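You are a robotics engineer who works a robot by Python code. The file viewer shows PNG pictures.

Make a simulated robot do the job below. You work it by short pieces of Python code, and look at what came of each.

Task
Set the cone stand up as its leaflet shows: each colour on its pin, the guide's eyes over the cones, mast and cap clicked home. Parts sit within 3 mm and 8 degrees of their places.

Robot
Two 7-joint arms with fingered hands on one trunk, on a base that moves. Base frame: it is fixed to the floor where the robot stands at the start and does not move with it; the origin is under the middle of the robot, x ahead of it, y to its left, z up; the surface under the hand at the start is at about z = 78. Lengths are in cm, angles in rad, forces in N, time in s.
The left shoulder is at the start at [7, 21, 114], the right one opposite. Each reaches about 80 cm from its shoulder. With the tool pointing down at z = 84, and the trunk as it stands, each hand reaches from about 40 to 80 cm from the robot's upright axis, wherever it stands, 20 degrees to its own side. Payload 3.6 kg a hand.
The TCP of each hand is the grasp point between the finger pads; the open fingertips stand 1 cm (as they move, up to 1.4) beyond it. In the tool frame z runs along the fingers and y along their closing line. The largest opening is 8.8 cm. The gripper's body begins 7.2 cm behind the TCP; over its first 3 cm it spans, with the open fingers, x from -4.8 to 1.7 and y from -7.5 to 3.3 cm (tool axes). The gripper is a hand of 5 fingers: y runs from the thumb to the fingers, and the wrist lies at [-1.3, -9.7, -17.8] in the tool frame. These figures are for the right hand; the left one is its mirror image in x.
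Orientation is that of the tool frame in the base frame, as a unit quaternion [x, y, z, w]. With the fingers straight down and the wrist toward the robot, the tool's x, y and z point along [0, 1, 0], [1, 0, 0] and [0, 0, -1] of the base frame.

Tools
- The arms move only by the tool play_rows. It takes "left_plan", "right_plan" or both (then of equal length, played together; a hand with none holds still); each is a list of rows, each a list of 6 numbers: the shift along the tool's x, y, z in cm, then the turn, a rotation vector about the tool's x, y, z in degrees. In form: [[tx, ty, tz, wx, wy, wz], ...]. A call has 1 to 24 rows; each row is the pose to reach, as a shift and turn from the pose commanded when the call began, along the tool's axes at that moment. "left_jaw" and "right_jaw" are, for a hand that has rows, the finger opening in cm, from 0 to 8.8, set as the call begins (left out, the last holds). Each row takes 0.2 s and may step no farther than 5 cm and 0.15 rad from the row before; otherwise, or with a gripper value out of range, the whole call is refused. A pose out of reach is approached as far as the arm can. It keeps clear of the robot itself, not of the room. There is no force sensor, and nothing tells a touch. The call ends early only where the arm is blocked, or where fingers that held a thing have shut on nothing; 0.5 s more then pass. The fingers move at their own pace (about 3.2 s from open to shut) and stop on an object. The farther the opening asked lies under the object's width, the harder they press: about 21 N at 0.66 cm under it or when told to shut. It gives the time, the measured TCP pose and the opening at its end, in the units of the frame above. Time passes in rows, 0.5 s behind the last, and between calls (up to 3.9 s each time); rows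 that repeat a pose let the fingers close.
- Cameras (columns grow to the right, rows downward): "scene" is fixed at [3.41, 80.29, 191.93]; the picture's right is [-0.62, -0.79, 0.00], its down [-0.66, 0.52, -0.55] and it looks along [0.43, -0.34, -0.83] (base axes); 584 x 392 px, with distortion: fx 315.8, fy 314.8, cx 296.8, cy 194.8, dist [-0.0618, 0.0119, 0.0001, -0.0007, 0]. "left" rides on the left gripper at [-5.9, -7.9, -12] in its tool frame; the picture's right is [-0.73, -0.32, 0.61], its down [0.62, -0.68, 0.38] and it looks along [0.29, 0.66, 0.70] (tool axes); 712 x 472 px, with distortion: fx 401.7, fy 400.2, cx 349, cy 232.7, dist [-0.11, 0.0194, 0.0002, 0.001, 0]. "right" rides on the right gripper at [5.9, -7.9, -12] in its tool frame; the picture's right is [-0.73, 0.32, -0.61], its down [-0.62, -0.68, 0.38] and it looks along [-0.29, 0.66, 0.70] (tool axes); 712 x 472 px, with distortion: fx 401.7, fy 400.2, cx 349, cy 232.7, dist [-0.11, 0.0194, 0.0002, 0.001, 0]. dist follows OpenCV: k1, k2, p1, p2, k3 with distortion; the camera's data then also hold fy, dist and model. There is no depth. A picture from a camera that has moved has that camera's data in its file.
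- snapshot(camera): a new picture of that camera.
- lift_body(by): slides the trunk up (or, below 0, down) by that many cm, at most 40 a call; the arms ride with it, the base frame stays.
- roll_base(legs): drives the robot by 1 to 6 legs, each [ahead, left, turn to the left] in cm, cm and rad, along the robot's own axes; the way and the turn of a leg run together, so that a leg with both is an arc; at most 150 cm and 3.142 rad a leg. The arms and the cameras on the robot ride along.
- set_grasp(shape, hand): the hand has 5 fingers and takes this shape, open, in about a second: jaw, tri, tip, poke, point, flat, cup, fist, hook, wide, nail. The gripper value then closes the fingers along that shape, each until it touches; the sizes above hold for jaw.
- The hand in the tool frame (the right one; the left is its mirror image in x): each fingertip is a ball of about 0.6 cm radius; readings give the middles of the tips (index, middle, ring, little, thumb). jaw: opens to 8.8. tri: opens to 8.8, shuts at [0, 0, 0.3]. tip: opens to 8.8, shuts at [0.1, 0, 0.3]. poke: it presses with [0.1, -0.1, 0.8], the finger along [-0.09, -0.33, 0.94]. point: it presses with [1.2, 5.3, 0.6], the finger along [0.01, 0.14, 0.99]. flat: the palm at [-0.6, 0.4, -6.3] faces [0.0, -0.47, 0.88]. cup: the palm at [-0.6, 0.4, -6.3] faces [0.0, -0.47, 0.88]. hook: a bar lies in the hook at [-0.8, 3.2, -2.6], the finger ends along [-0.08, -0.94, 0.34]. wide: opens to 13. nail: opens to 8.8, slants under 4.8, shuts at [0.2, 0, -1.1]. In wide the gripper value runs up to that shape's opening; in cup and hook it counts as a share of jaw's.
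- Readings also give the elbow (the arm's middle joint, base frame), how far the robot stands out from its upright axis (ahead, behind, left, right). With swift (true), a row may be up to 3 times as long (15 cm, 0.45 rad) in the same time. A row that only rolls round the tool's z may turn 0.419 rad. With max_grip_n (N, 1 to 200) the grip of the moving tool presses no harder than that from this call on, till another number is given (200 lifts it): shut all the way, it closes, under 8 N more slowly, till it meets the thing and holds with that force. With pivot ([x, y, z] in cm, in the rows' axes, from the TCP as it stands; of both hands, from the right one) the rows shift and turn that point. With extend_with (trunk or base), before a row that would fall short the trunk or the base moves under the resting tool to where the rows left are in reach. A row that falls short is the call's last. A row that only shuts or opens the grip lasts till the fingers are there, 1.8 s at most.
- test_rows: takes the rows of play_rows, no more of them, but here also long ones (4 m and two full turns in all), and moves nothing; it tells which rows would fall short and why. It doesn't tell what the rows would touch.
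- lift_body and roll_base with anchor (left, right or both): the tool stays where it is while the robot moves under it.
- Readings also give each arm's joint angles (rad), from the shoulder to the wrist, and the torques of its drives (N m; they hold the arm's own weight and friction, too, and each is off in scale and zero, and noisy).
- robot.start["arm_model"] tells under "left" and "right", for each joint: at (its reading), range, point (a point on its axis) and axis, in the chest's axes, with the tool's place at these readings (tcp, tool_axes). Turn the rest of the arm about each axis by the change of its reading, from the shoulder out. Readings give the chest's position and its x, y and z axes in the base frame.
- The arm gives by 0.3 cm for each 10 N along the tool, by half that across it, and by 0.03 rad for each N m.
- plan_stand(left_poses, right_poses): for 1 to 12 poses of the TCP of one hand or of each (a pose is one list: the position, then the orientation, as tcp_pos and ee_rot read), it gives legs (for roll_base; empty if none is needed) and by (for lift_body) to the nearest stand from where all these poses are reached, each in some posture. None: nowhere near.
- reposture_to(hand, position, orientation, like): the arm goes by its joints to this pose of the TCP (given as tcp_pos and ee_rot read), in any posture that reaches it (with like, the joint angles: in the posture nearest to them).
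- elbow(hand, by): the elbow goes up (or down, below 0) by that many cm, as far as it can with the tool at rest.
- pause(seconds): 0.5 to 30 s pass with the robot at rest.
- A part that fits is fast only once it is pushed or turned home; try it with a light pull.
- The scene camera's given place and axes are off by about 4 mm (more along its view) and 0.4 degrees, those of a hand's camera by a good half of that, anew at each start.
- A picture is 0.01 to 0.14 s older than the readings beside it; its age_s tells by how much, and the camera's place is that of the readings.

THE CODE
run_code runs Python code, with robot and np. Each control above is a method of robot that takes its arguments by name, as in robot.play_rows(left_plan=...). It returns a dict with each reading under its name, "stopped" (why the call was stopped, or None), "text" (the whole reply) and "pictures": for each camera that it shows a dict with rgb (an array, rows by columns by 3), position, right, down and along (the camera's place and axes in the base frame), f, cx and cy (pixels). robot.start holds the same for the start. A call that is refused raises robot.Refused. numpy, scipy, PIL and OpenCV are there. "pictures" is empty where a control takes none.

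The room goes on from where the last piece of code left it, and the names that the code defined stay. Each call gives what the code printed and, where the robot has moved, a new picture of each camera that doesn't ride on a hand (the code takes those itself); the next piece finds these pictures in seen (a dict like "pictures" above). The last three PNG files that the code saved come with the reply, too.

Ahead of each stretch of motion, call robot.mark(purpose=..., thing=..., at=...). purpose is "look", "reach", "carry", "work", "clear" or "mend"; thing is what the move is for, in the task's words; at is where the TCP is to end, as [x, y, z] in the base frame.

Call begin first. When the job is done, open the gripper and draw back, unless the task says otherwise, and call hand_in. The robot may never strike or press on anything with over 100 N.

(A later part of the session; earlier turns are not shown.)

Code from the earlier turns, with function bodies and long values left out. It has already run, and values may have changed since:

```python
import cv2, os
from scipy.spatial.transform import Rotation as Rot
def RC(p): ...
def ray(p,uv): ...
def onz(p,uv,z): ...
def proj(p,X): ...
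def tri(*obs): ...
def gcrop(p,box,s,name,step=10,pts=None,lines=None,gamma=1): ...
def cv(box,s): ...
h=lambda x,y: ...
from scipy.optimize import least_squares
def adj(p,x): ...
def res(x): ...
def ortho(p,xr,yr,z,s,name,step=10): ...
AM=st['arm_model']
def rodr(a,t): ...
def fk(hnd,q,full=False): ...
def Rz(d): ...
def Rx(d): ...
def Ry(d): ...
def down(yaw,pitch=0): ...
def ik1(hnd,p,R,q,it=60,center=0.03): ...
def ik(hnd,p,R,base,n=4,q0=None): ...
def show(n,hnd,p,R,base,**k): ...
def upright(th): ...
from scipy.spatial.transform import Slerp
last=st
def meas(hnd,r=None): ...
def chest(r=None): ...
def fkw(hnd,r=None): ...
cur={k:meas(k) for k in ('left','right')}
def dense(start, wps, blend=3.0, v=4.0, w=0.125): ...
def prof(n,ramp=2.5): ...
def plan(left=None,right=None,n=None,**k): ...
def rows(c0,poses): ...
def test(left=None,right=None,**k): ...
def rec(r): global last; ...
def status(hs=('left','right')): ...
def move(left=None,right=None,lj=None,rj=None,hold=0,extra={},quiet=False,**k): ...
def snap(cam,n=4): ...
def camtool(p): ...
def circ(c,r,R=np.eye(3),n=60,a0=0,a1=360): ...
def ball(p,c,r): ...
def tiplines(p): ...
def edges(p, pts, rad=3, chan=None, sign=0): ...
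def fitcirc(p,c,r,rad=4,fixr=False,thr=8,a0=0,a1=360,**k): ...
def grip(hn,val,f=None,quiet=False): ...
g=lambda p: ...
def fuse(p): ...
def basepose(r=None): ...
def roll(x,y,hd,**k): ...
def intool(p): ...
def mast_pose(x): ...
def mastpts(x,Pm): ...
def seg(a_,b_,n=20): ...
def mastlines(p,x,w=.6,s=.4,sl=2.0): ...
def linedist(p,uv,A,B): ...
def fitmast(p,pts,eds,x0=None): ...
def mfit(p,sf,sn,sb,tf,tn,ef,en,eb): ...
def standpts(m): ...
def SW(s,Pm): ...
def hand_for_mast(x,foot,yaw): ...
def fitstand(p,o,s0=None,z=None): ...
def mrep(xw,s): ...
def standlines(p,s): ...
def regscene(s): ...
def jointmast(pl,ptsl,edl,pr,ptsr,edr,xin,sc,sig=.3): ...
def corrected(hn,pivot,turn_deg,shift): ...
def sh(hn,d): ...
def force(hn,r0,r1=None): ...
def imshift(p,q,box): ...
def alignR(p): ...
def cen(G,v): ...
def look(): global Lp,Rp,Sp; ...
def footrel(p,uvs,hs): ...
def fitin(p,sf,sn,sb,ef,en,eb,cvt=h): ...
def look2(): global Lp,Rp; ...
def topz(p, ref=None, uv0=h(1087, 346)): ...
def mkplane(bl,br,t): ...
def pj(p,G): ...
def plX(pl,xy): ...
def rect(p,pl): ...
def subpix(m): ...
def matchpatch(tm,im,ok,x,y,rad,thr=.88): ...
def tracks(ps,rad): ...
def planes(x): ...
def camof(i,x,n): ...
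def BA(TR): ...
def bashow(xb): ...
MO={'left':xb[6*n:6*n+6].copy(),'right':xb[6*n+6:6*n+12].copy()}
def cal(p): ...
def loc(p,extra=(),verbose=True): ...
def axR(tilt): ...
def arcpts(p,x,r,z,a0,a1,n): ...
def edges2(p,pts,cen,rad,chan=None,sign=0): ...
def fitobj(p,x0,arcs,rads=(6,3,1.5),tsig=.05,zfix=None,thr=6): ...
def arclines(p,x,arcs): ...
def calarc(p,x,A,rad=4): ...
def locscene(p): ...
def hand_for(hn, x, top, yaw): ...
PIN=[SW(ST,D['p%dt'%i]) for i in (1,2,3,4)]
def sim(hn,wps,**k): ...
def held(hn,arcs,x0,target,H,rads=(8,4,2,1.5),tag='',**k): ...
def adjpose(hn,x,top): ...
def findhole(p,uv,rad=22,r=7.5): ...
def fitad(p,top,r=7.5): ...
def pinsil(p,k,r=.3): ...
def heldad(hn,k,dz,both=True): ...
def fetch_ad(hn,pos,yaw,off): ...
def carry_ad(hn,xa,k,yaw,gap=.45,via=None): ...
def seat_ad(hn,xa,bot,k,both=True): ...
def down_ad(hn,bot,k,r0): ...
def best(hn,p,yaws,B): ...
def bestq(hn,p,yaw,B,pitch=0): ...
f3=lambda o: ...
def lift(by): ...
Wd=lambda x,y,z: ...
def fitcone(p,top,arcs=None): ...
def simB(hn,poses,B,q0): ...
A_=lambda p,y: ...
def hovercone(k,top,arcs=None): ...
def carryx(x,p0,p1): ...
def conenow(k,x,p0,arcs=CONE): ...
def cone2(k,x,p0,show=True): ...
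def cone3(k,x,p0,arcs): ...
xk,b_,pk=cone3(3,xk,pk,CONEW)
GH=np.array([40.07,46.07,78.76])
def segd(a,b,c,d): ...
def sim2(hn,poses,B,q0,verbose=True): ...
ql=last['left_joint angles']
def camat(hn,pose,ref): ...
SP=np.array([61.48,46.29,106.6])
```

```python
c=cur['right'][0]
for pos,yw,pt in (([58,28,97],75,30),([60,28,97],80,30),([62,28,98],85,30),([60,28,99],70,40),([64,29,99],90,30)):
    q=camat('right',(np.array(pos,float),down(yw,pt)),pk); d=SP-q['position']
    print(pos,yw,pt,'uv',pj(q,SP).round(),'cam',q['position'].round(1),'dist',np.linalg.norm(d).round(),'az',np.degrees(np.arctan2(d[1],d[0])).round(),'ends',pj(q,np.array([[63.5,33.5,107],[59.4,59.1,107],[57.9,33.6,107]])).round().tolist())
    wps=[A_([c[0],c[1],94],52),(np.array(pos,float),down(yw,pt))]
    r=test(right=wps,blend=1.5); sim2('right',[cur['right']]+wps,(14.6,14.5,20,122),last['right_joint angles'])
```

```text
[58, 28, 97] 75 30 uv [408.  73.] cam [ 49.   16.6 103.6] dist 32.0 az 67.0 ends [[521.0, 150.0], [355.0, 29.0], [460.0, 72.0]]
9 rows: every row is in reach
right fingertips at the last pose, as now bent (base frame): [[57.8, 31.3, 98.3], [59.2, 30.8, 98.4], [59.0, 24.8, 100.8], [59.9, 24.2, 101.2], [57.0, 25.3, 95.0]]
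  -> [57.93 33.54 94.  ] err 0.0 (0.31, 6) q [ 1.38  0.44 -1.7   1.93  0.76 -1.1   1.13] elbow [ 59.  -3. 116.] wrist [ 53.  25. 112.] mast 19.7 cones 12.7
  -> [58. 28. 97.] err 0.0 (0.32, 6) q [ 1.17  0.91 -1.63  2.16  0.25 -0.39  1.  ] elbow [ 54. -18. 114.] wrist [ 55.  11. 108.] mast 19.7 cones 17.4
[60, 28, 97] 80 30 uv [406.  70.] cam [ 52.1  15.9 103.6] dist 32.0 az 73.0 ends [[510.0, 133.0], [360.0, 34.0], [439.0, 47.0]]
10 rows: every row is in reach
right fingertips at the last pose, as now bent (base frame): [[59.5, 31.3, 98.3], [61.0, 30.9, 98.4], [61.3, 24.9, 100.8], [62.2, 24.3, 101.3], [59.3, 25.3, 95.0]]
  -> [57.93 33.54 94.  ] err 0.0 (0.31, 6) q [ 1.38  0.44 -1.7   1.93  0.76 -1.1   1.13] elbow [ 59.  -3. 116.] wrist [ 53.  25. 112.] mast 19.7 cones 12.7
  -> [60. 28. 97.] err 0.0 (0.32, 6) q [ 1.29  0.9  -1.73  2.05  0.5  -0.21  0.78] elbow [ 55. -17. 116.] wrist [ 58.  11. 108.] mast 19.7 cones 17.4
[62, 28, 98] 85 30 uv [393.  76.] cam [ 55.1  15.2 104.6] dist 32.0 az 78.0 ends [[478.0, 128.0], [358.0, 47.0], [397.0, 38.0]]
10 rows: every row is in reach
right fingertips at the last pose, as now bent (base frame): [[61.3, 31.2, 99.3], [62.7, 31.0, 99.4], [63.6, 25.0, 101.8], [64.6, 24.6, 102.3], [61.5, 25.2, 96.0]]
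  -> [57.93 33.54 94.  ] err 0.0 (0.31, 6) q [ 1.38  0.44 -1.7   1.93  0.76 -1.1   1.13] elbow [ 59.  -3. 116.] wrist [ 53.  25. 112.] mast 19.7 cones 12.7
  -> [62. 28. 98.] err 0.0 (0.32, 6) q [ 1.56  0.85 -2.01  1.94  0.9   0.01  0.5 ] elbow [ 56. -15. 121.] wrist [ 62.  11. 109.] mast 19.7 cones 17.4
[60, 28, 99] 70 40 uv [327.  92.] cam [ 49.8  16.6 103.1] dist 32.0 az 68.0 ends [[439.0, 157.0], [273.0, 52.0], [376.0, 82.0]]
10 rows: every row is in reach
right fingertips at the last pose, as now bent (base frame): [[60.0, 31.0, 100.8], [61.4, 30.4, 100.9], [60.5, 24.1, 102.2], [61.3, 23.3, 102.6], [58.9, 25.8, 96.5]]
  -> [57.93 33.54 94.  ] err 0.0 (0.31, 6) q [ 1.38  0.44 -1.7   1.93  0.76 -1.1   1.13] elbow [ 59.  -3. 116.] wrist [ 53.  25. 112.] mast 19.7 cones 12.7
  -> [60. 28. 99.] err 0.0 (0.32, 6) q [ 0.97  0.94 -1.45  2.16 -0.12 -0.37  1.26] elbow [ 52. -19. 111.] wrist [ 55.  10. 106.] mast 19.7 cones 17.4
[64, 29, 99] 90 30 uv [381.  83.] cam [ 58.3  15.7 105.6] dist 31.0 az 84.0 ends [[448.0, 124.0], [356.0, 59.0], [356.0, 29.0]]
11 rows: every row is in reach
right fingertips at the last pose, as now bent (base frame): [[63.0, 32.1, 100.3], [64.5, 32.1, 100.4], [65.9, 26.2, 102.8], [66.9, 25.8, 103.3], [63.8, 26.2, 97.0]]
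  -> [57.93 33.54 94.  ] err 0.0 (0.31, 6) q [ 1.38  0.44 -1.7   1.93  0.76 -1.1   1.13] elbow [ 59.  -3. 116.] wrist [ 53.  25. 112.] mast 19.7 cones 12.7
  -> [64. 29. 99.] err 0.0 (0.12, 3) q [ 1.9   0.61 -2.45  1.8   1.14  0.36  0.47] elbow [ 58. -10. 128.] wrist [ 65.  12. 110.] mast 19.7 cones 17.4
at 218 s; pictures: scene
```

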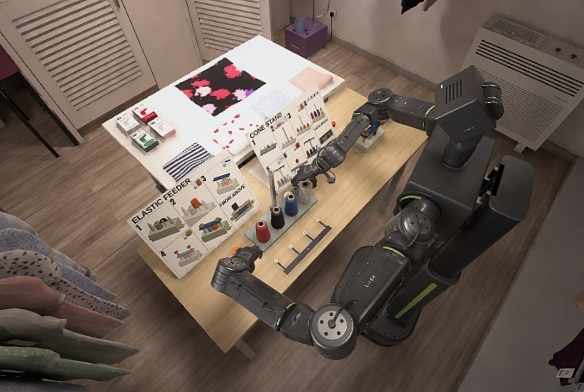

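```python
wr=[A_([c[0],c[1],94.5],52),(np.array([59,28,97.]),down(75,28))]
r=test(right=wr,blend=1.5)
wl=[A_([39,53,92],-128),A_([40.3,46.6,85.5],-170.8),A_([40.4,46.1,82.5],-170.8)]
if 'every row is in reach' in r['text']:
    robot.mark(purpose='clear',thing='white cone',at=[59,28,97])
    move(right=wr,blend=1.5,v=3)
    r=test(left=wl,blend=2.5)
    if 'every row is in reach' in r['text']:
        robot.mark(purpose='reach',thing='guide',at=[40.07,46.07,79])
        move(left=wl,blend=2.5,lj=3.6,v=3.5)
        Lg1=loc(snap('left')); Rg1=loc(snap('right'))
        def GW(g,P): return np.array(P,float)@(Rz(g[3])@Rot.from_rotvec([g[4],g[5],0],degrees=True).as_matrix()).T+g[:3]
        GP=dict(w=.95,l=13.0,t=.7,h=.445,e=5.55,re=.6)
        def glines(p,g):
            w,l,t,hh,e,re=[GP[k] for k in ('w','l','t','h','e','re')]; Ls=[]
            for z in (0,-t):
                C=[[w,l,z],[w,-l,z],[-w,-l,z],[-w,l,z],[w,l,z]]; Ls+=[seg(a,b,40) for a,b in zip(C[:-1],C[1:])]
                Ls.append([[hh,hh,z],[hh,-hh,z],[-hh,-hh,z],[-hh,hh,z],[hh,hh,z]])
            a=np.linspace(0,2*np.pi,30)
            for y in (-12,-4,4,12): Ls.append(np.c_[e+re*np.cos(a),y+re*np.sin(a),0*a])
            out=[]
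            for L in Ls:
                X=GW(g,L); Xc=(X-p['position'])@RC(p); ok=(Xc[:,2]>1)&(np.hypot(Xc[:,0],Xc[:,1])<1.3*Xc[:,2])
                if ok.sum()>1: out.append(pj(p,X[ok]))
            return out
        G0=np.r_[GH,9.2,0,0]
        gcrop(Lg1,(0,0,712,472),2,'a.png',50,lines=glines(Lg1,G0)); gcrop(Rg1,(0,0,712,472),2,'b.png',50,pts=pj(Rg1,SP))
```

```text
9 rows: every row is in reach
right fingertips at the last pose, as now bent (base frame): [[58.8, 31.3, 98.2], [60.2, 30.9, 98.3], [60.1, 24.9, 100.9], [60.9, 24.3, 101.4], [58.0, 25.3, 95.1]]
right cmd [59. 28. 97.] meas-cmd [-0.31  0.08 -0.05] [-0.02 -0.29  0.01] fk-cmd [-0.52 -0.12  0.08] [ 0.03 -0.28 -0.12] open 5.66
  q [1.159, 0.913, -1.588, 2.152, 0.403, -0.419, 0.852] tau [8.99, 1.32, 5.88, 1.68, -0.27, 0.45, 0.0] elbow [54.09, -17.12, 113.49]
  tips [[0.81, 3.34, 0.38], [-0.68, 3.38, 0.21], [-2.08, -0.6, -4.69], [-2.97, -0.72, -5.23], [0.03, -3.51, 0.27]]
t 220.7 base [14.6, 14.34, 0.35] chest [14.51, 14.6, 122.0]
20 rows: every row is in reach
left fingertips at the last pose, as now bent (base frame): [[36.6, 46.4, 82.2], [36.7, 44.9, 82.1], [41.0, 44.2, 87.2], [41.2, 43.3, 87.7], [43.6, 46.8, 82.3]]
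left cmd [40.4 46.1 82.5] meas-cmd [-0.34  0.05 -0.13] [ 0.03 -0.32  0.29] fk-cmd [-0.4  -0.12  0.03] [ 0.21 -0.36  0.3 ] open 3.45
  q [1.525, 0.649, -2.236, 1.749, 1.92, -1.323, -2.396] tau [10.3, 0.25, 4.12, 0.88, 0.23, -0.32, -0.03] elbow [32.11, 61.2, 118.93]
  tips [[-0.72, 2.41, 0.42], [0.67, 2.43, 0.31], [2.06, -0.59, -4.58], [3.12, -0.71, -5.15], [0.0, -2.45, 0.32]]
t 226.2 base [14.6, 14.34, 0.35] chest [14.75, 14.46, 121.89]
loc: no marks
loc 10 marks, px 0.09 shift [-0.   -0.15 -0.07] [-0.05 -0.   -0.25]
at 226 s; pictures: scene, a.png, b.png
```

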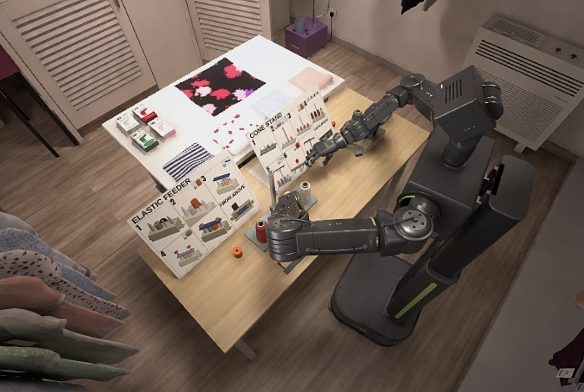

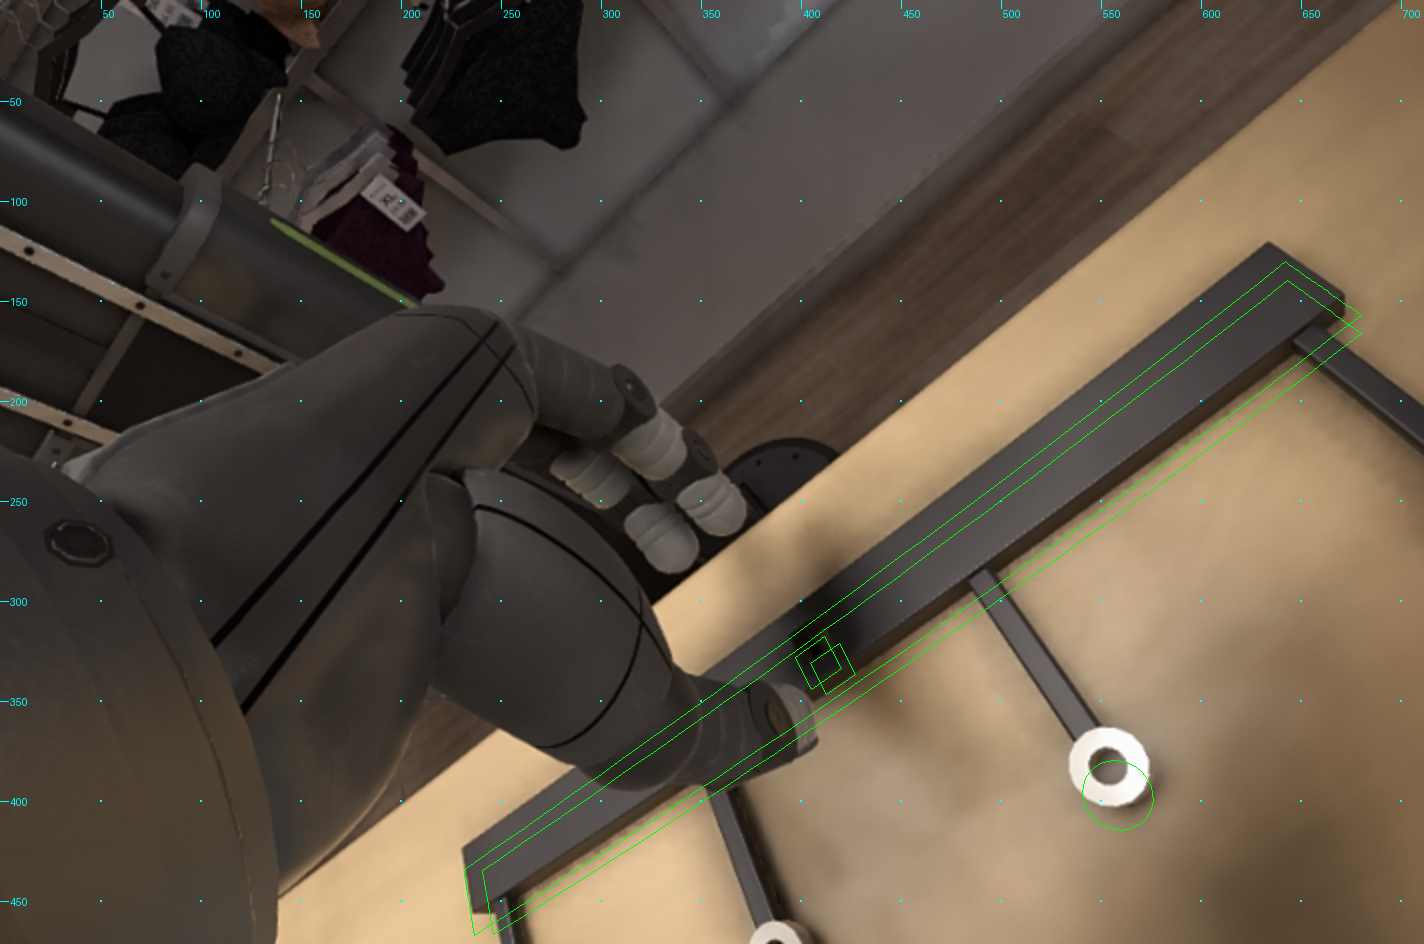

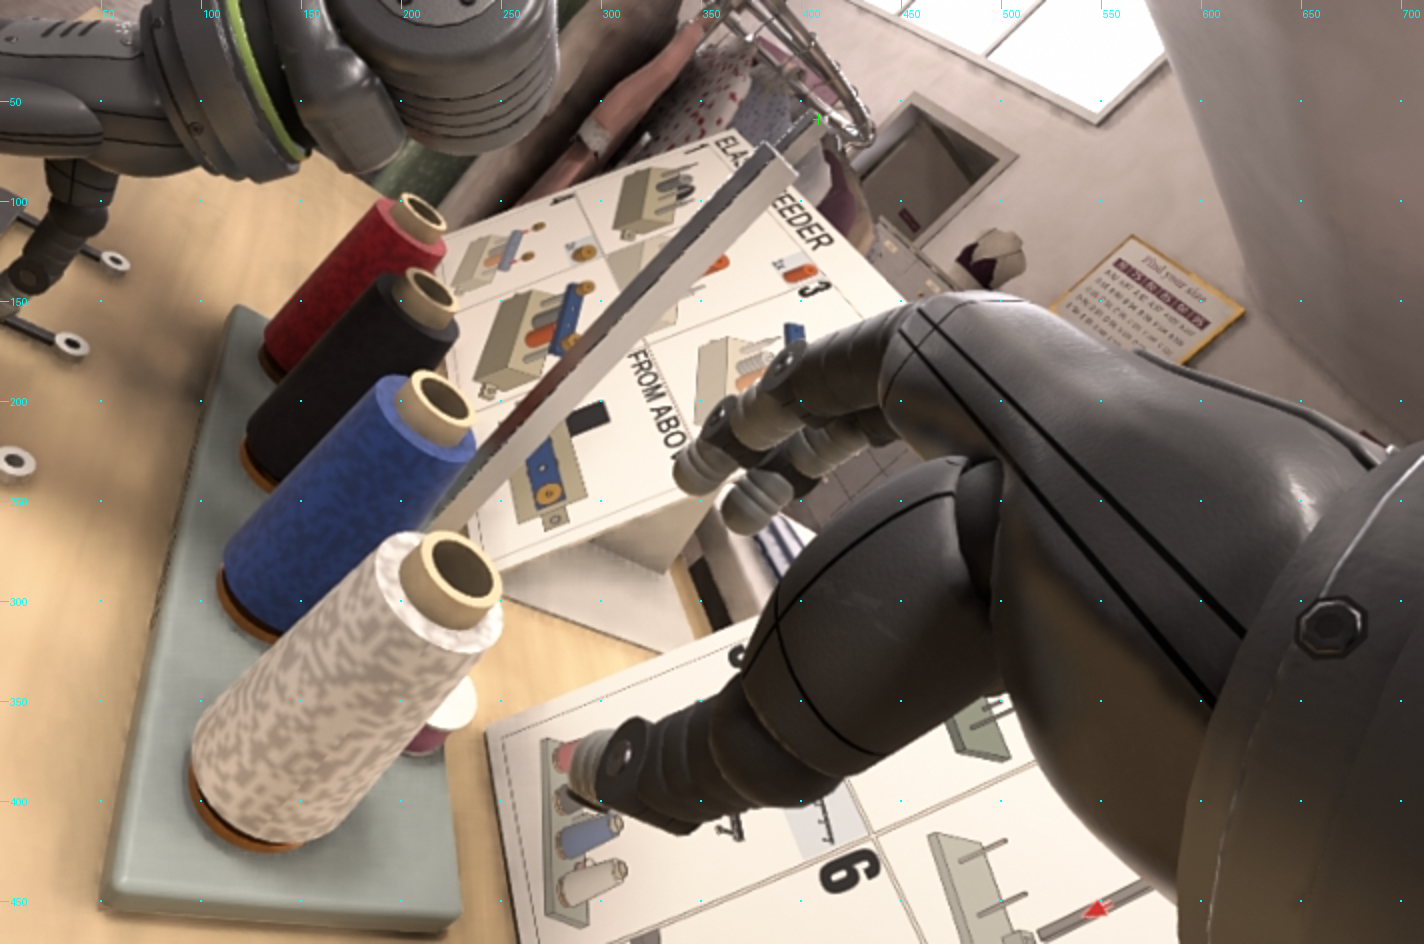

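```python
from matplotlib.path import Path as MPath
```

```text
Traceback (most recent call last):
  File "code110", line 1, in <module>
    from matplotlib.path import Path as MPath
ModuleNotFoundError: No module named 'matplotlib'
at 226 s; pictures: none, as the robot has not moved
```

```python
def polymask(pts):
    m=np.zeros((472,712),np.uint8); cv2.fillPoly(m,[np.array(pts,np.int32)],1); return m.astype(bool)
def gfeat(P=None):
    P=P or GP; w,l,t,hh,e,re=[P[k] for k in ('w','l','t','h','e','re')]; F={}
    F['back']=seg([-w,-l+.4,0],[-w,l-.4,0],80)
    F['backb']=seg([-w,-l+.4,-t],[-w,l-.4,-t],80)
    for nm,z in (('front',0),('frontb',-t)):
        for i,(a,b) in enumerate(((-11,-5),(-3,3),(5,11))): F[nm+str(i)]=seg([w,a,z],[w,b,z],20)
    F['endm']=seg([-w+.2,-l,0],[w-.2,-l,0],10); F['endp']=seg([-w+.2,l,0],[w-.2,l,0],10)
    a=np.radians(np.linspace(-140,140,24))
    for i,y in enumerate((-12,-4,4,12)): F['eye%d'%i]=np.c_[e+re*np.cos(a),y+re*np.sin(a),0*a]
    C=[[hh,hh,0],[hh,-hh,0],[-hh,-hh,0],[-hh,hh,0],[hh,hh,0]]
    for i in range(4): F['hole%d'%i]=seg(C[i],C[i+1],12)[2:-2]
    return F
def fitfeat(views,x0,model,rads=(5,2.5,1.5),sig=None,thr=2):
    # views: (picture, names, mask); model(x) -> dict of world polylines
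    x=np.array(x0,float); xp=x.copy()
    for rad in rads:
        M=model(x); O=[]
        for p,names,mask in views:
            for nm in names:
                opt=()
                if isinstance(nm,tuple): nm,opt=nm[0],([1,1,1],nm[1])
                X=M[nm]; Xc=(X-p['position'])@RC(p)
                if (Xc[:,2]<1).any(): continue
                uv=pj(p,X); E,nr,sg=edges2(p,uv,uv.mean(0) if 'cen' not in M or nm.startswith('eye') else pj(p,M['cen']),rad,*opt)
                ok=(sg>thr)&(uv[:,0]>4)&(uv[:,0]<707)&(uv[:,1]>4)&(uv[:,1]<467)&(np.hypot(Xc[:,0],Xc[:,1])<1.3*Xc[:,2])
                if mask is not None: ok&=~mask[np.clip(uv[:,1],0,471).astype(int),np.clip(uv[:,0],0,711).astype(int)]
                if ok.any(): O.append((p,nm,E,nr,ok))
        def res(x):
            M=model(x); return [((pj(p,M[nm])-E)*nr).sum(1)[ok] for p,nm,E,nr,ok in O]
        c_=rad/3
        def f(x):
            r=np.concatenate(res(x)); r=np.sign(r)*c_*np.sqrt(np.log1p((r/c_)**2))/.4
            return r if sig is None else np.r_[r,(x-xp)/sig]
        x=least_squares(f,x,x_scale='jac').x
    R_=res(x); return x,{(o[0]['cam'][0]+':'+o[1]):(len(r),round(float(np.median(r)),2),round(float(np.median(np.abs(r-np.median(r)))),2)) for o,r in zip(O,R_)}
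def gmodel(x):
    P=dict(GP)
    if len(x)>6: P.update(zip(('w','l','t','h','e','re'),x[6:12]))
    M={k:GW(x[:6],v) for k,v in gfeat(P).items()}; M['cen']=x[:3]; return M
# first guess from corners
cor=[([-.95,13,0],h(1268,242)),([.95,13,0],h(1343,294)),([-.95,-13,0],h(461,849)),([.95,-13,0],h(472,912)),([5.55,4,0],h(1109,767))]
s=least_squares(lambda g:np.r_[np.concatenate([pj(Lg1,GW(g,P))-uv for P,uv in cor]),g[4:6]/.5],G0); print(s.x,s.fun.round(1))
HM=polymask([(0,220),(200,145),(260,150),(380,245),(380,275),(335,300),(345,330),(415,340),(415,380),(320,405),(260,390),(215,355),(145,455),(140,471),(0,471)])
names=['back','frontb0','frontb1','frontb2','front0','front1','front2','endm','endp',('eye2',-1),('eye1',-1),('hole0',1),('hole1',1),('hole2',1),('hole3',1)]
g,rep=fitfeat([(Lg1,names,HM)],np.r_[s.x,[GP[k] for k in ('w','l','t','h','e','re')]],gmodel,rads=(2.5,2,1.5),sig=np.array([1,1,1,3,.3,.3,.05,.01,.05,.03,.05,.05]),thr=1); print(g.round(3),rep)
G1=g[:6]; pm,Rm=meas('left'); print('hole in tool',Rm.T@(G1[:3]-pm),'guide axes in tool',Rm.T@(GW(G1,np.eye(3))-G1[:3]).T)
gcrop(Lg1,(340,270,470,380),8,'a.png',10,lines=glines(Lg1,G1),gamma=.55)
# wrist clearance
o,Rc=chest(); _,_,pts,ax=fk('left',last['left_joint angles'],True); W=pts@Rc.T+o; AX=ax@Rc.T; print(W[4:],AX[4:])
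def ony(p,uv,y):
    o,d=ray(p,uv); return o+d*(y-o[1])/d[1]
for uv in [h(558,55),h(530,120),h(470,153),h(385,175),h(265,182)]: print(uv,[ony(Rg1,uv,y).round(1) for y in (43,46,49)])
gcrop(Rg1,(0,0,320,230),4,'b.png',20,pts=pj(Rg1,np.array([W[5],W[6]]+[pm+Rm@np.array(t) for t in last['left_fingertips']])),lines=[pj(Rg1,seg(W[5]-5*AX[5],W[5]+5*AX[5]))]+glines(Rg1,G0))
```

```text
[39.51 46.11 78.81  9.2  -0.1   0.38] [ 1.1  0.4  0.6  0.1  0.3  0.6  0.1  0.9 -1.8 -1.5 -0.2  0.8]
[39.47 46.13 78.81  9.18 -0.12  0.61  0.97 13.    0.82  0.47  5.63  0.7 ] {'l:back': (59, 0.01, 0.1), 'l:frontb0': (15, -0.01, 0.0), 'l:frontb1': (11, 0.09, 0.0), 'l:frontb2': (20, -0.01, 0.05), 'l:front0': (15, 0.3, 0.0), 'l:front1': (10, 0.0, 0.1), 'l:front2': (20, -0.05, 0.05), 'l:endm': (10, 0.03, 0.05), 'l:endp': (10, 0.02, 0.07), 'l:eye2': (24, 0.01, 0.11), 'l:eye1': (3, -0.38, 0.1), 'l:hole0': (7, 0.15, 0.2), 'l:hole1': (8, -0.49, 0.15), 'l:hole2': (8, 0.62, 0.05), 'l:hole3': (3, -0.85, 0.3)}
hole in tool [-0.08  0.61  3.55] guide axes in tool [[ 0.01 -1.   -0.  ]
 [-1.   -0.01 -0.02]
 [ 0.02  0.   -1.  ]]
[[ 39.19  57.69 112.71]
 [ 49.65  46.27 100.37]
 [ 46.41  45.74  95.96]] [[-0.53  0.58  0.62]
 [-0.42 -0.82  0.4 ]
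 [ 0.59  0.1   0.8 ]]
(278.5, 27.0) [array([ 52.8,  43. , 102.1]), array([ 53.1,  46. , 101.9]), array([ 53.4,  49. , 101.7])]
(264.5, 59.5) [array([ 53.3,  43. , 100.1]), array([53.7, 46. , 99.6]), array([54.2, 49. , 99.2])]
(234.5, 76.0) [array([52.6, 43. , 98.1]), array([52.9, 46. , 97.4]), array([53.2, 49. , 96.8])]
(192.0, 87.0) [array([51. , 43. , 95.9]), array([51.1, 46. , 95. ]), array([51.3, 49. , 94. ])]
(132.0, 90.5) [array([48.3, 43. , 93.4]), array([48.2, 46. , 92.2]), array([48., 49., 91.])]
at 226 s; pictures: a.png, b.png
```

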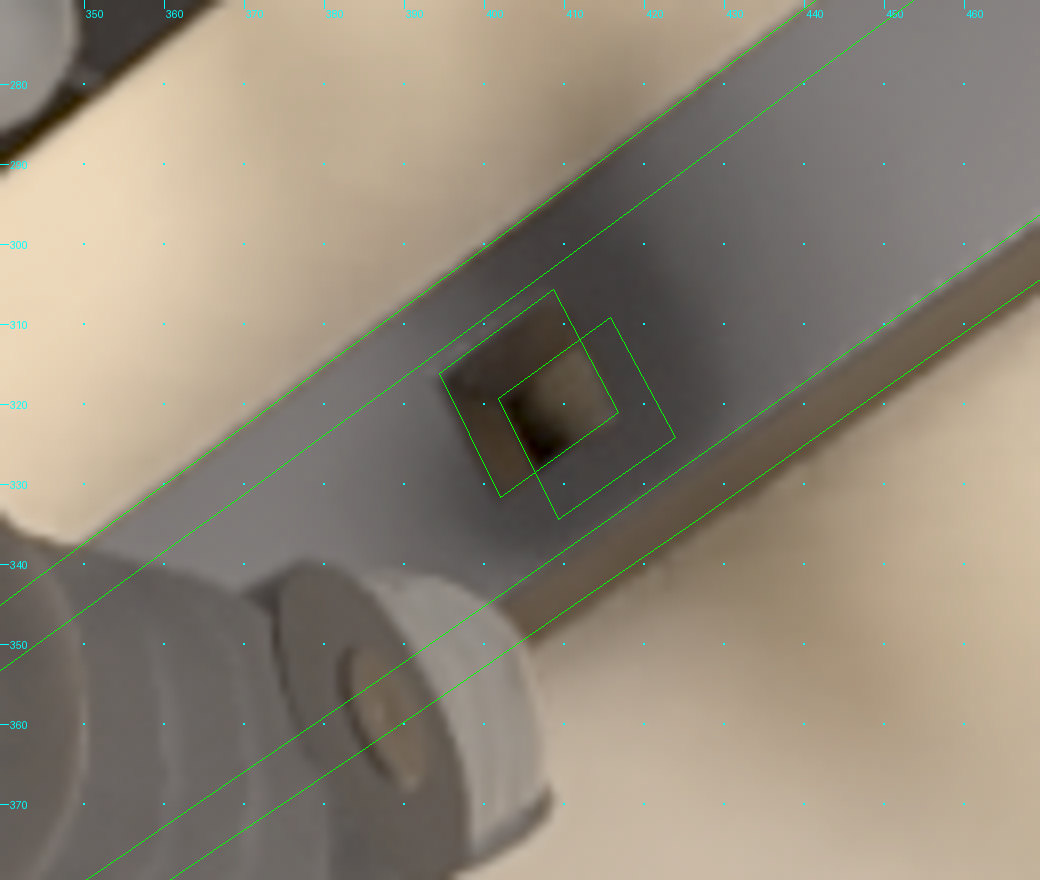

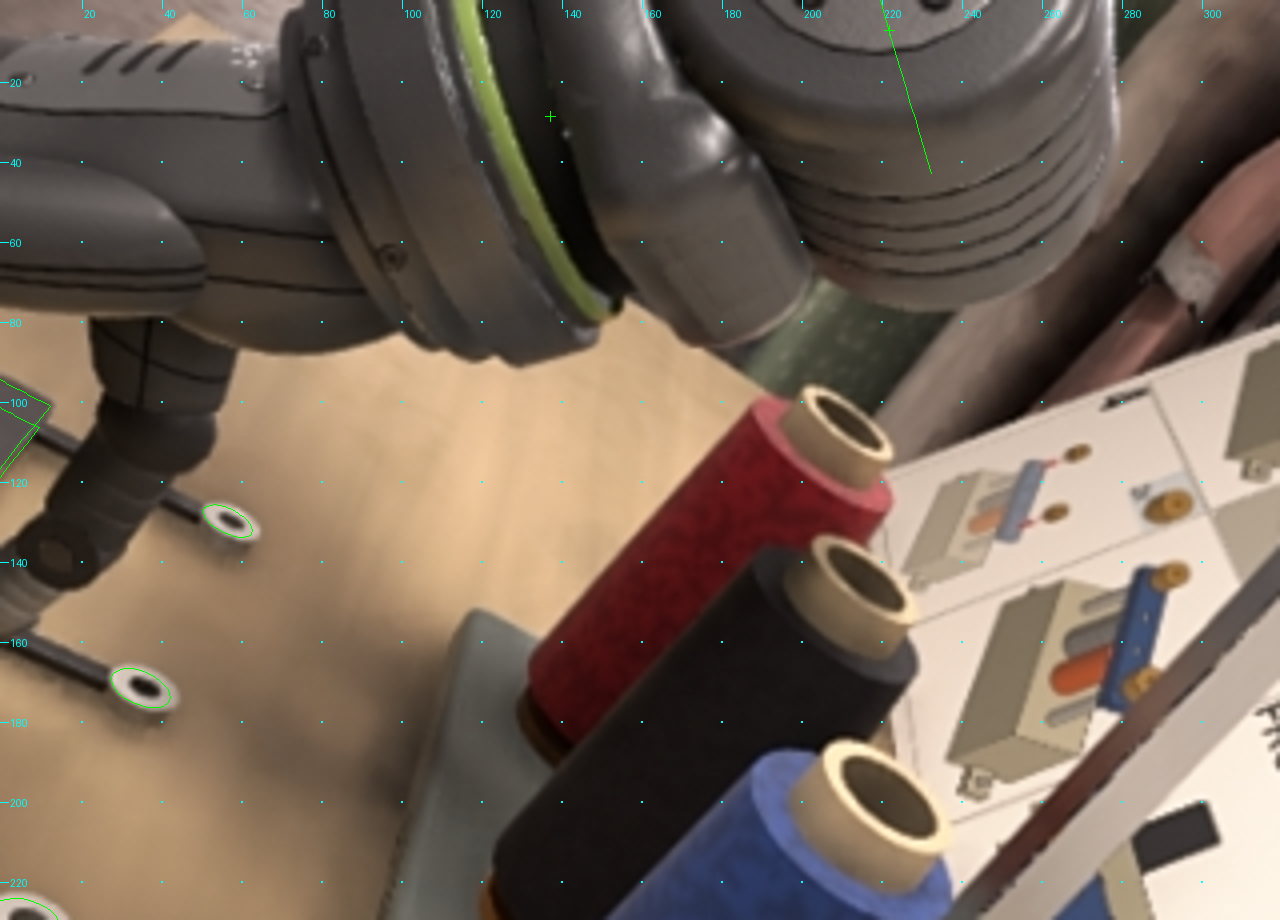

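```python
GP.update(w=.96,t=.8,h=.46,e=5.6,re=.69)
def balls(p,hn,r=.6):
    pm,Rm=meas(hn,p['r']); out=[]
    for t in p['r'][hn+'_fingertips']:
        C=pm+Rm@np.array(t); d=C-p['position']; d/=np.linalg.norm(d); a=np.cross(d,[0,0,1]); a/=np.linalg.norm(a); b=np.cross(d,a); th=np.linspace(0,2*np.pi,40)
        out.append(pj(p,C+r*(np.outer(np.cos(th),a)+np.outer(np.sin(th),b))))
    return out
gcrop(Lg1,(290,210,450,400),6,'a.png',10,lines=balls(Lg1,'left'),gamma=.6)
print(MO)
pm,Rm=meas('left'); print(Rm.T@(Lg1['position']-pm), Rm.T@RC(Lg1))
gcrop(cal(snap('right')),(260,210,420,420),5,'b.png',10,lines=balls(cal(snap('right')),'right'),gamma=.7)
```

```text
{'left': array([-0.19, -0.22, -0.54,  0.  ,  0.  ,  0.  ]), 'right': array([-0.08, -0.13, -0.18, -0.  , -0.  ,  0.  ])}
[ -6.14  -8.1  -12.65] [[-0.72  0.63  0.29]
 [-0.32 -0.68  0.66]
 [ 0.61  0.38  0.7 ]]
at 226 s; pictures: a.png, b.png
```

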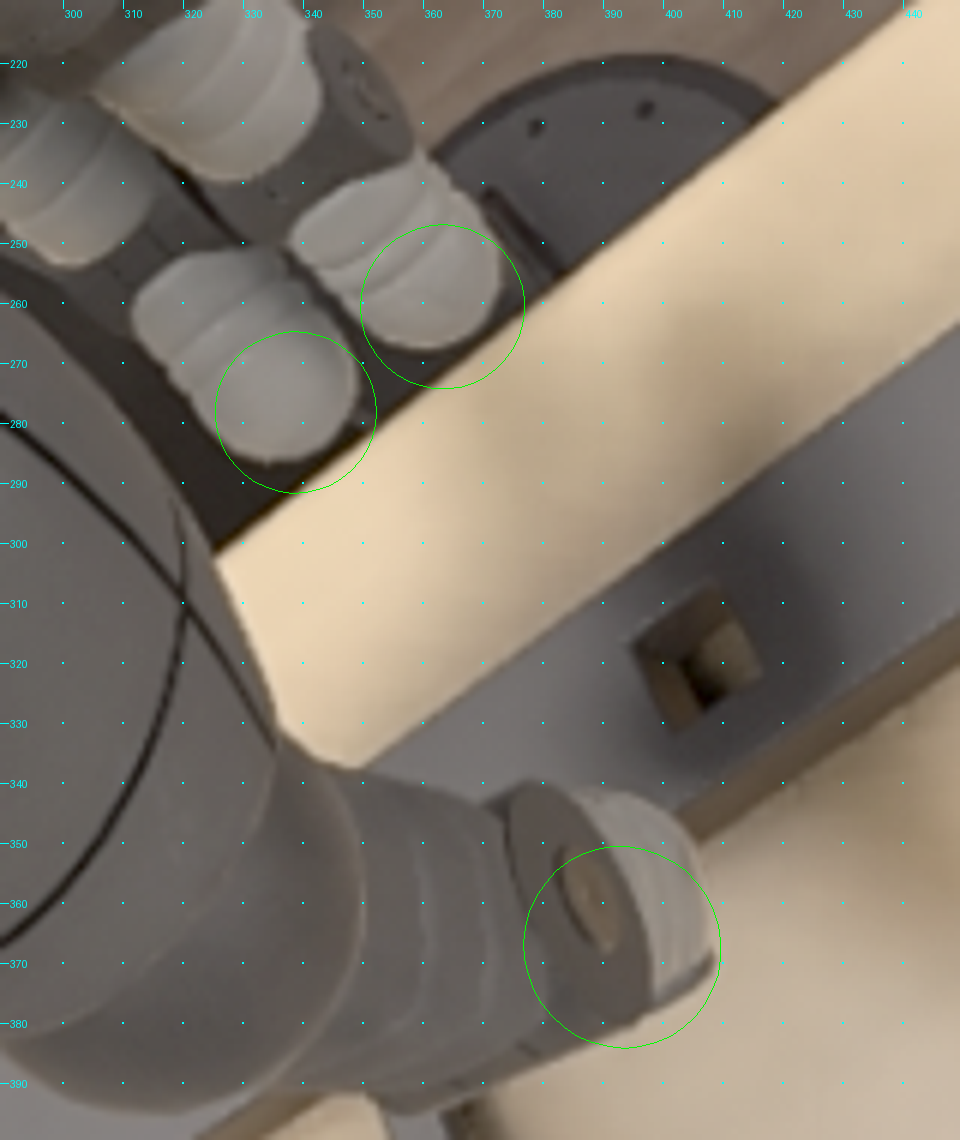

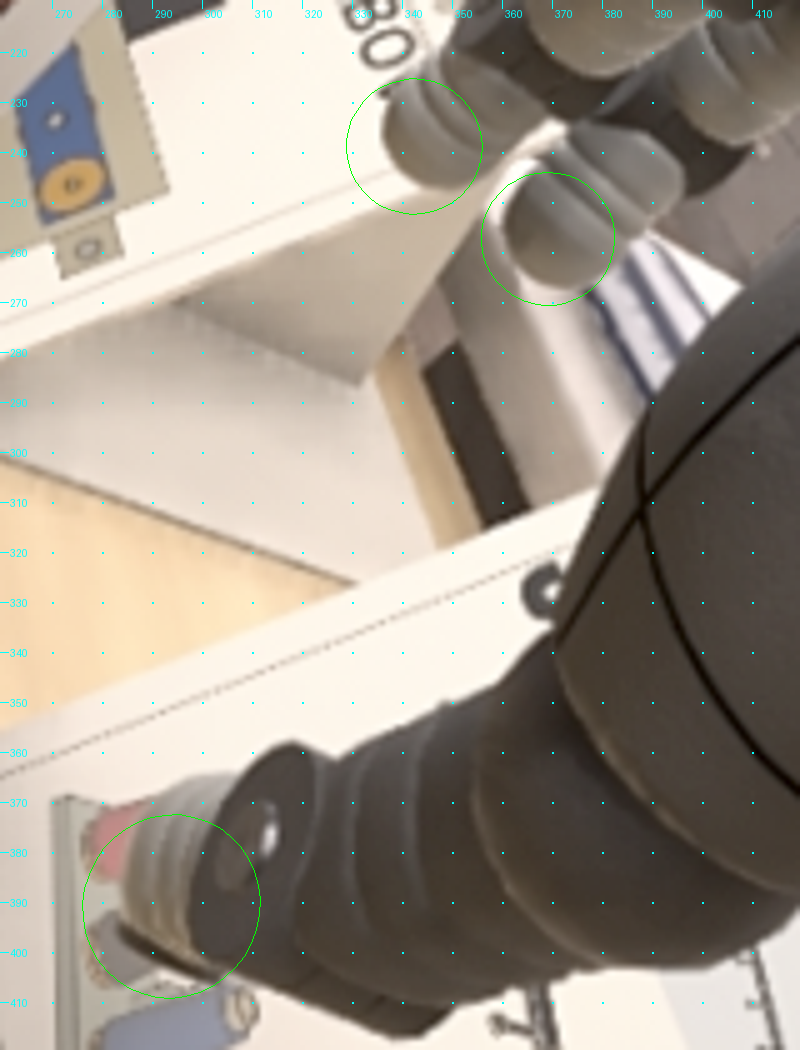

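```python
pm,Rm=meas('left'); d=Rm@np.array([-0.05,0.66,0]); print(d)
r0=last
move(left=[sh('left',[d[0],d[1],-1.6]),sh('left',[d[0],d[1],-3.3])],v=0.8,blend=.4)
print('F',force('left',r0))
def guidefit(p,g0,mask,names,sig=(1,1,1,3,1,1),rads=(6,3,1.5),v=True):
    g,rep=fitfeat([(p,names,mask)],g0,gmodel,rads=rads,sig=np.array(sig,float),thr=1)
    pm,Rm=meas('left',p['r'])
    if v: print(g.round(3),rep); print('hole in tool',Rm.T@(g[:3]-pm),'turn in tool',Rot.from_matrix(Rm.T@(GW(g,np.eye(3))-g[:3]).T@np.array([[0,-1,0],[-1,0,0],[0,0,-1.]])).as_rotvec(degrees=True))
    return g
Lg2=cal(snap('left'))
NM=[('back',1),('frontb0',1),('frontb1',1),('frontb2',1),('endm',1),('endp',1),('eye2',-1),('eye1',-1)]
G2=guidefit(Lg2,G1,HM,NM)
gcrop(Lg2,(0,0,712,472),2,'a.png',50,lines=glines(Lg2,G2)); gcrop(Lg2,(290,210,450,400),6,'b.png',10,gamma=.6)
```

```text
[-0.66 -0.06 -0.  ]
left cmd [39.74 46.04 79.2 ] meas-cmd [-0.34  0.14  0.13] [ 0.03 -0.32  0.29] fk-cmd [-0.31  0.05  0.23] [ 0.26 -0.37  0.27] open 3.45
  q [1.45, 0.616, -2.255, 1.682, 1.89, -1.269, -2.419] tau [9.6, 0.76, 4.04, 0.46, 0.22, -0.36, 0.01] elbow [32.45, 60.51, 117.03]
  tips [[-0.72, 2.41, 0.42], [0.67, 2.43, 0.31], [2.06, -0.59, -4.58], [3.12, -0.71, -5.15], [0.0, -2.45, 0.32]]
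t 228.1 base [14.6, 14.34, 0.35] chest [14.69, 14.58, 122.18]
F [-0.25  0.4  -0.4 ]
[39.42 46.11 78.83  9.03 -0.04  1.99] {'l:back': (61, -0.16, 0.01), 'l:frontb0': (18, -0.12, 0.0), 'l:frontb1': (9, -0.12, 0.2), 'l:frontb2': (20, -0.37, 0.15), 'l:endm': (10, 0.28, 0.11), 'l:endp': (10, 0.26, 0.21), 'l:eye2': (24, -0.23, 0.21)}
hole in tool [ 0.07 -0.01  0.51] turn in tool [-2.31  0.01  0.46]
at 228 s; pictures: scene, a.png, b.png
```

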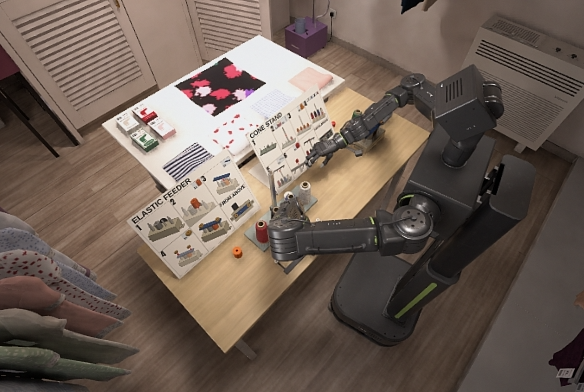

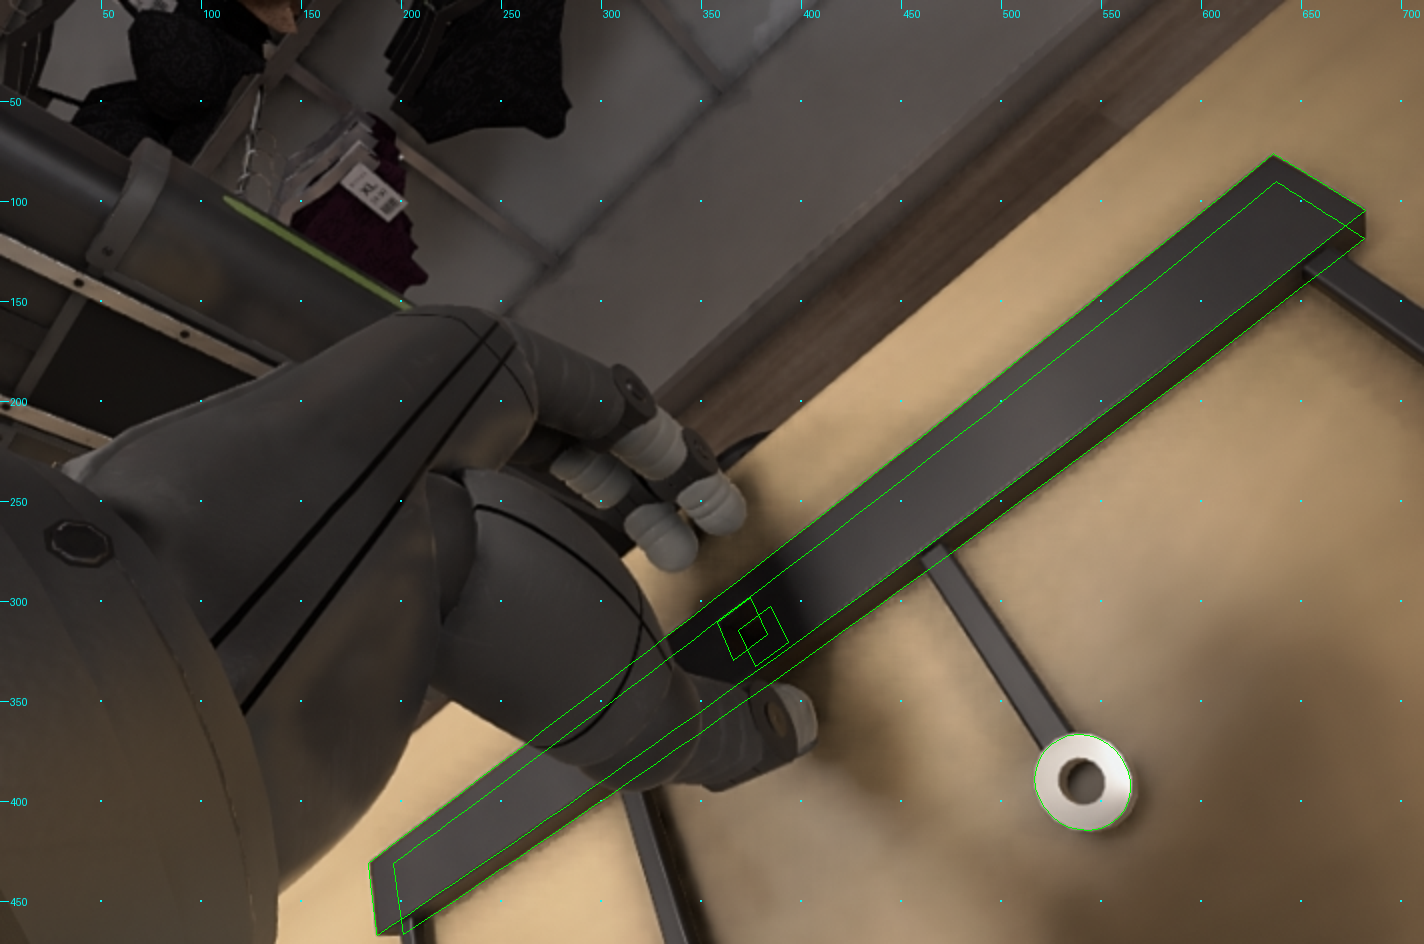

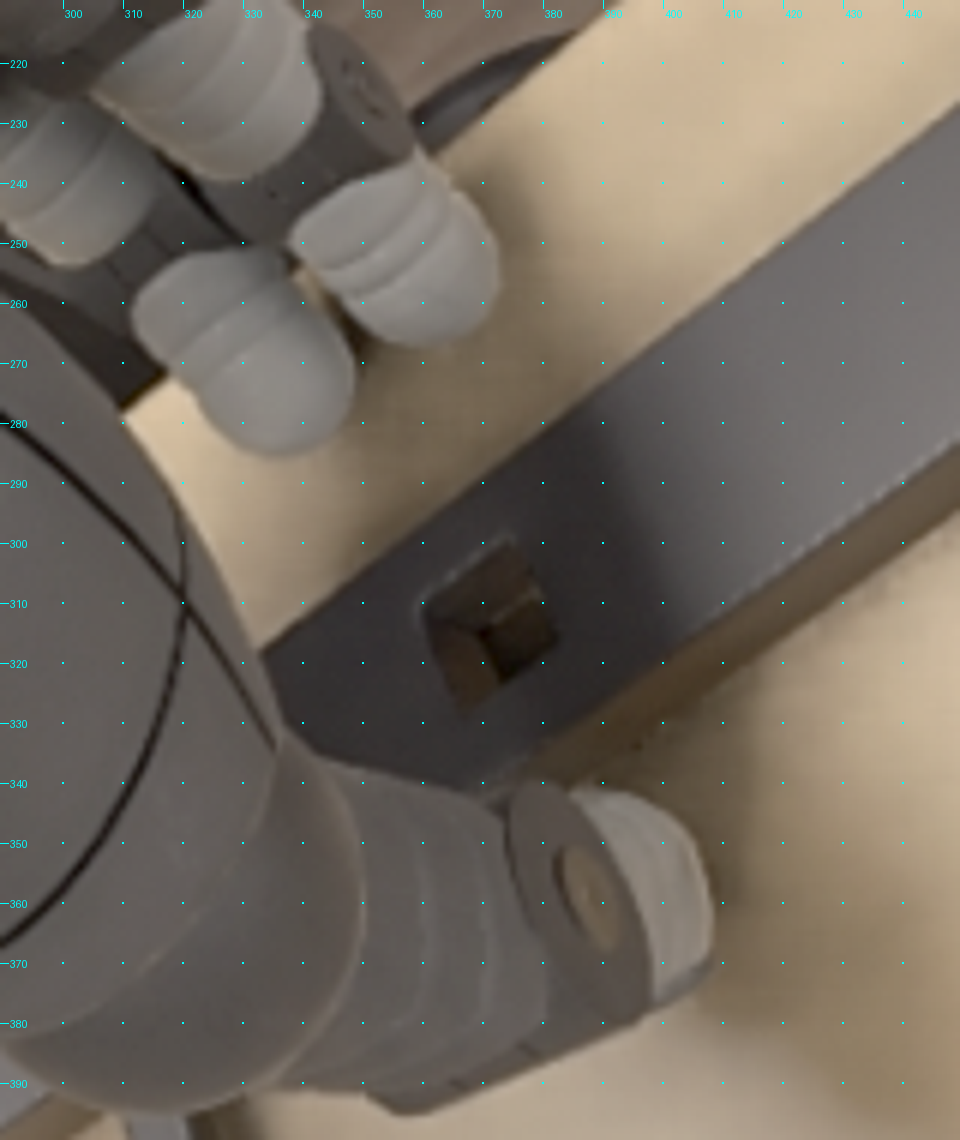

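```python
r0=last
move(left=[sh('left',[0,-0.03,-0.45])],n=2)
print('F',force('left',r0))
Lg3=cal(snap('left'))
G3=guidefit(Lg3,np.r_[G2[:5],0.3],HM,NM,sig=(1,1,1,3,1,.1))
gcrop(Lg3,(290,210,450,400),6,'b.png',10,gamma=.6)
gcrop(cal(snap('right')),(0,0,320,230),4,'a.png',20)
```

```text
left cmd [39.74 46.01 78.75] meas-cmd [-0.18  0.04  0.22] [ 0.19 -0.31  0.29] fk-cmd [-0.26 -0.03  0.39] [ 0.28 -0.32  0.38] open 3.49
  q [1.44, 0.613, -2.251, 1.672, 1.888, -1.269, -2.421] tau [7.85, -0.62, 3.3, 0.22, 0.05, 0.29, -0.09] elbow [32.53, 60.28, 116.82]
  tips [[-0.7, 2.33, 0.4], [0.67, 2.43, 0.31], [2.06, -0.59, -4.58], [3.12, -0.71, -5.15], [0.0, -2.45, 0.32]]
t 228.7 base [14.6, 14.35, 0.35] chest [14.7, 14.47, 122.15]
F [ 0.2  -1.28 -6.36]
[39.56 46.14 78.88  9.08  0.12  0.39] {'l:back': (60, -0.15, 0.06), 'l:frontb0': (18, -0.16, 0.08), 'l:frontb1': (9, -0.19, 0.1), 'l:frontb2': (20, -0.28, 0.07), 'l:endm': (10, 0.11, 0.09), 'l:endp': (10, 3.14, 0.06), 'l:eye2': (24, 0.08, 0.13)}
hole in tool [-0.09 -0.01  0.09] turn in tool [-0.72  0.01  0.42]
at 229 s; pictures: scene, b.png, a.png
```

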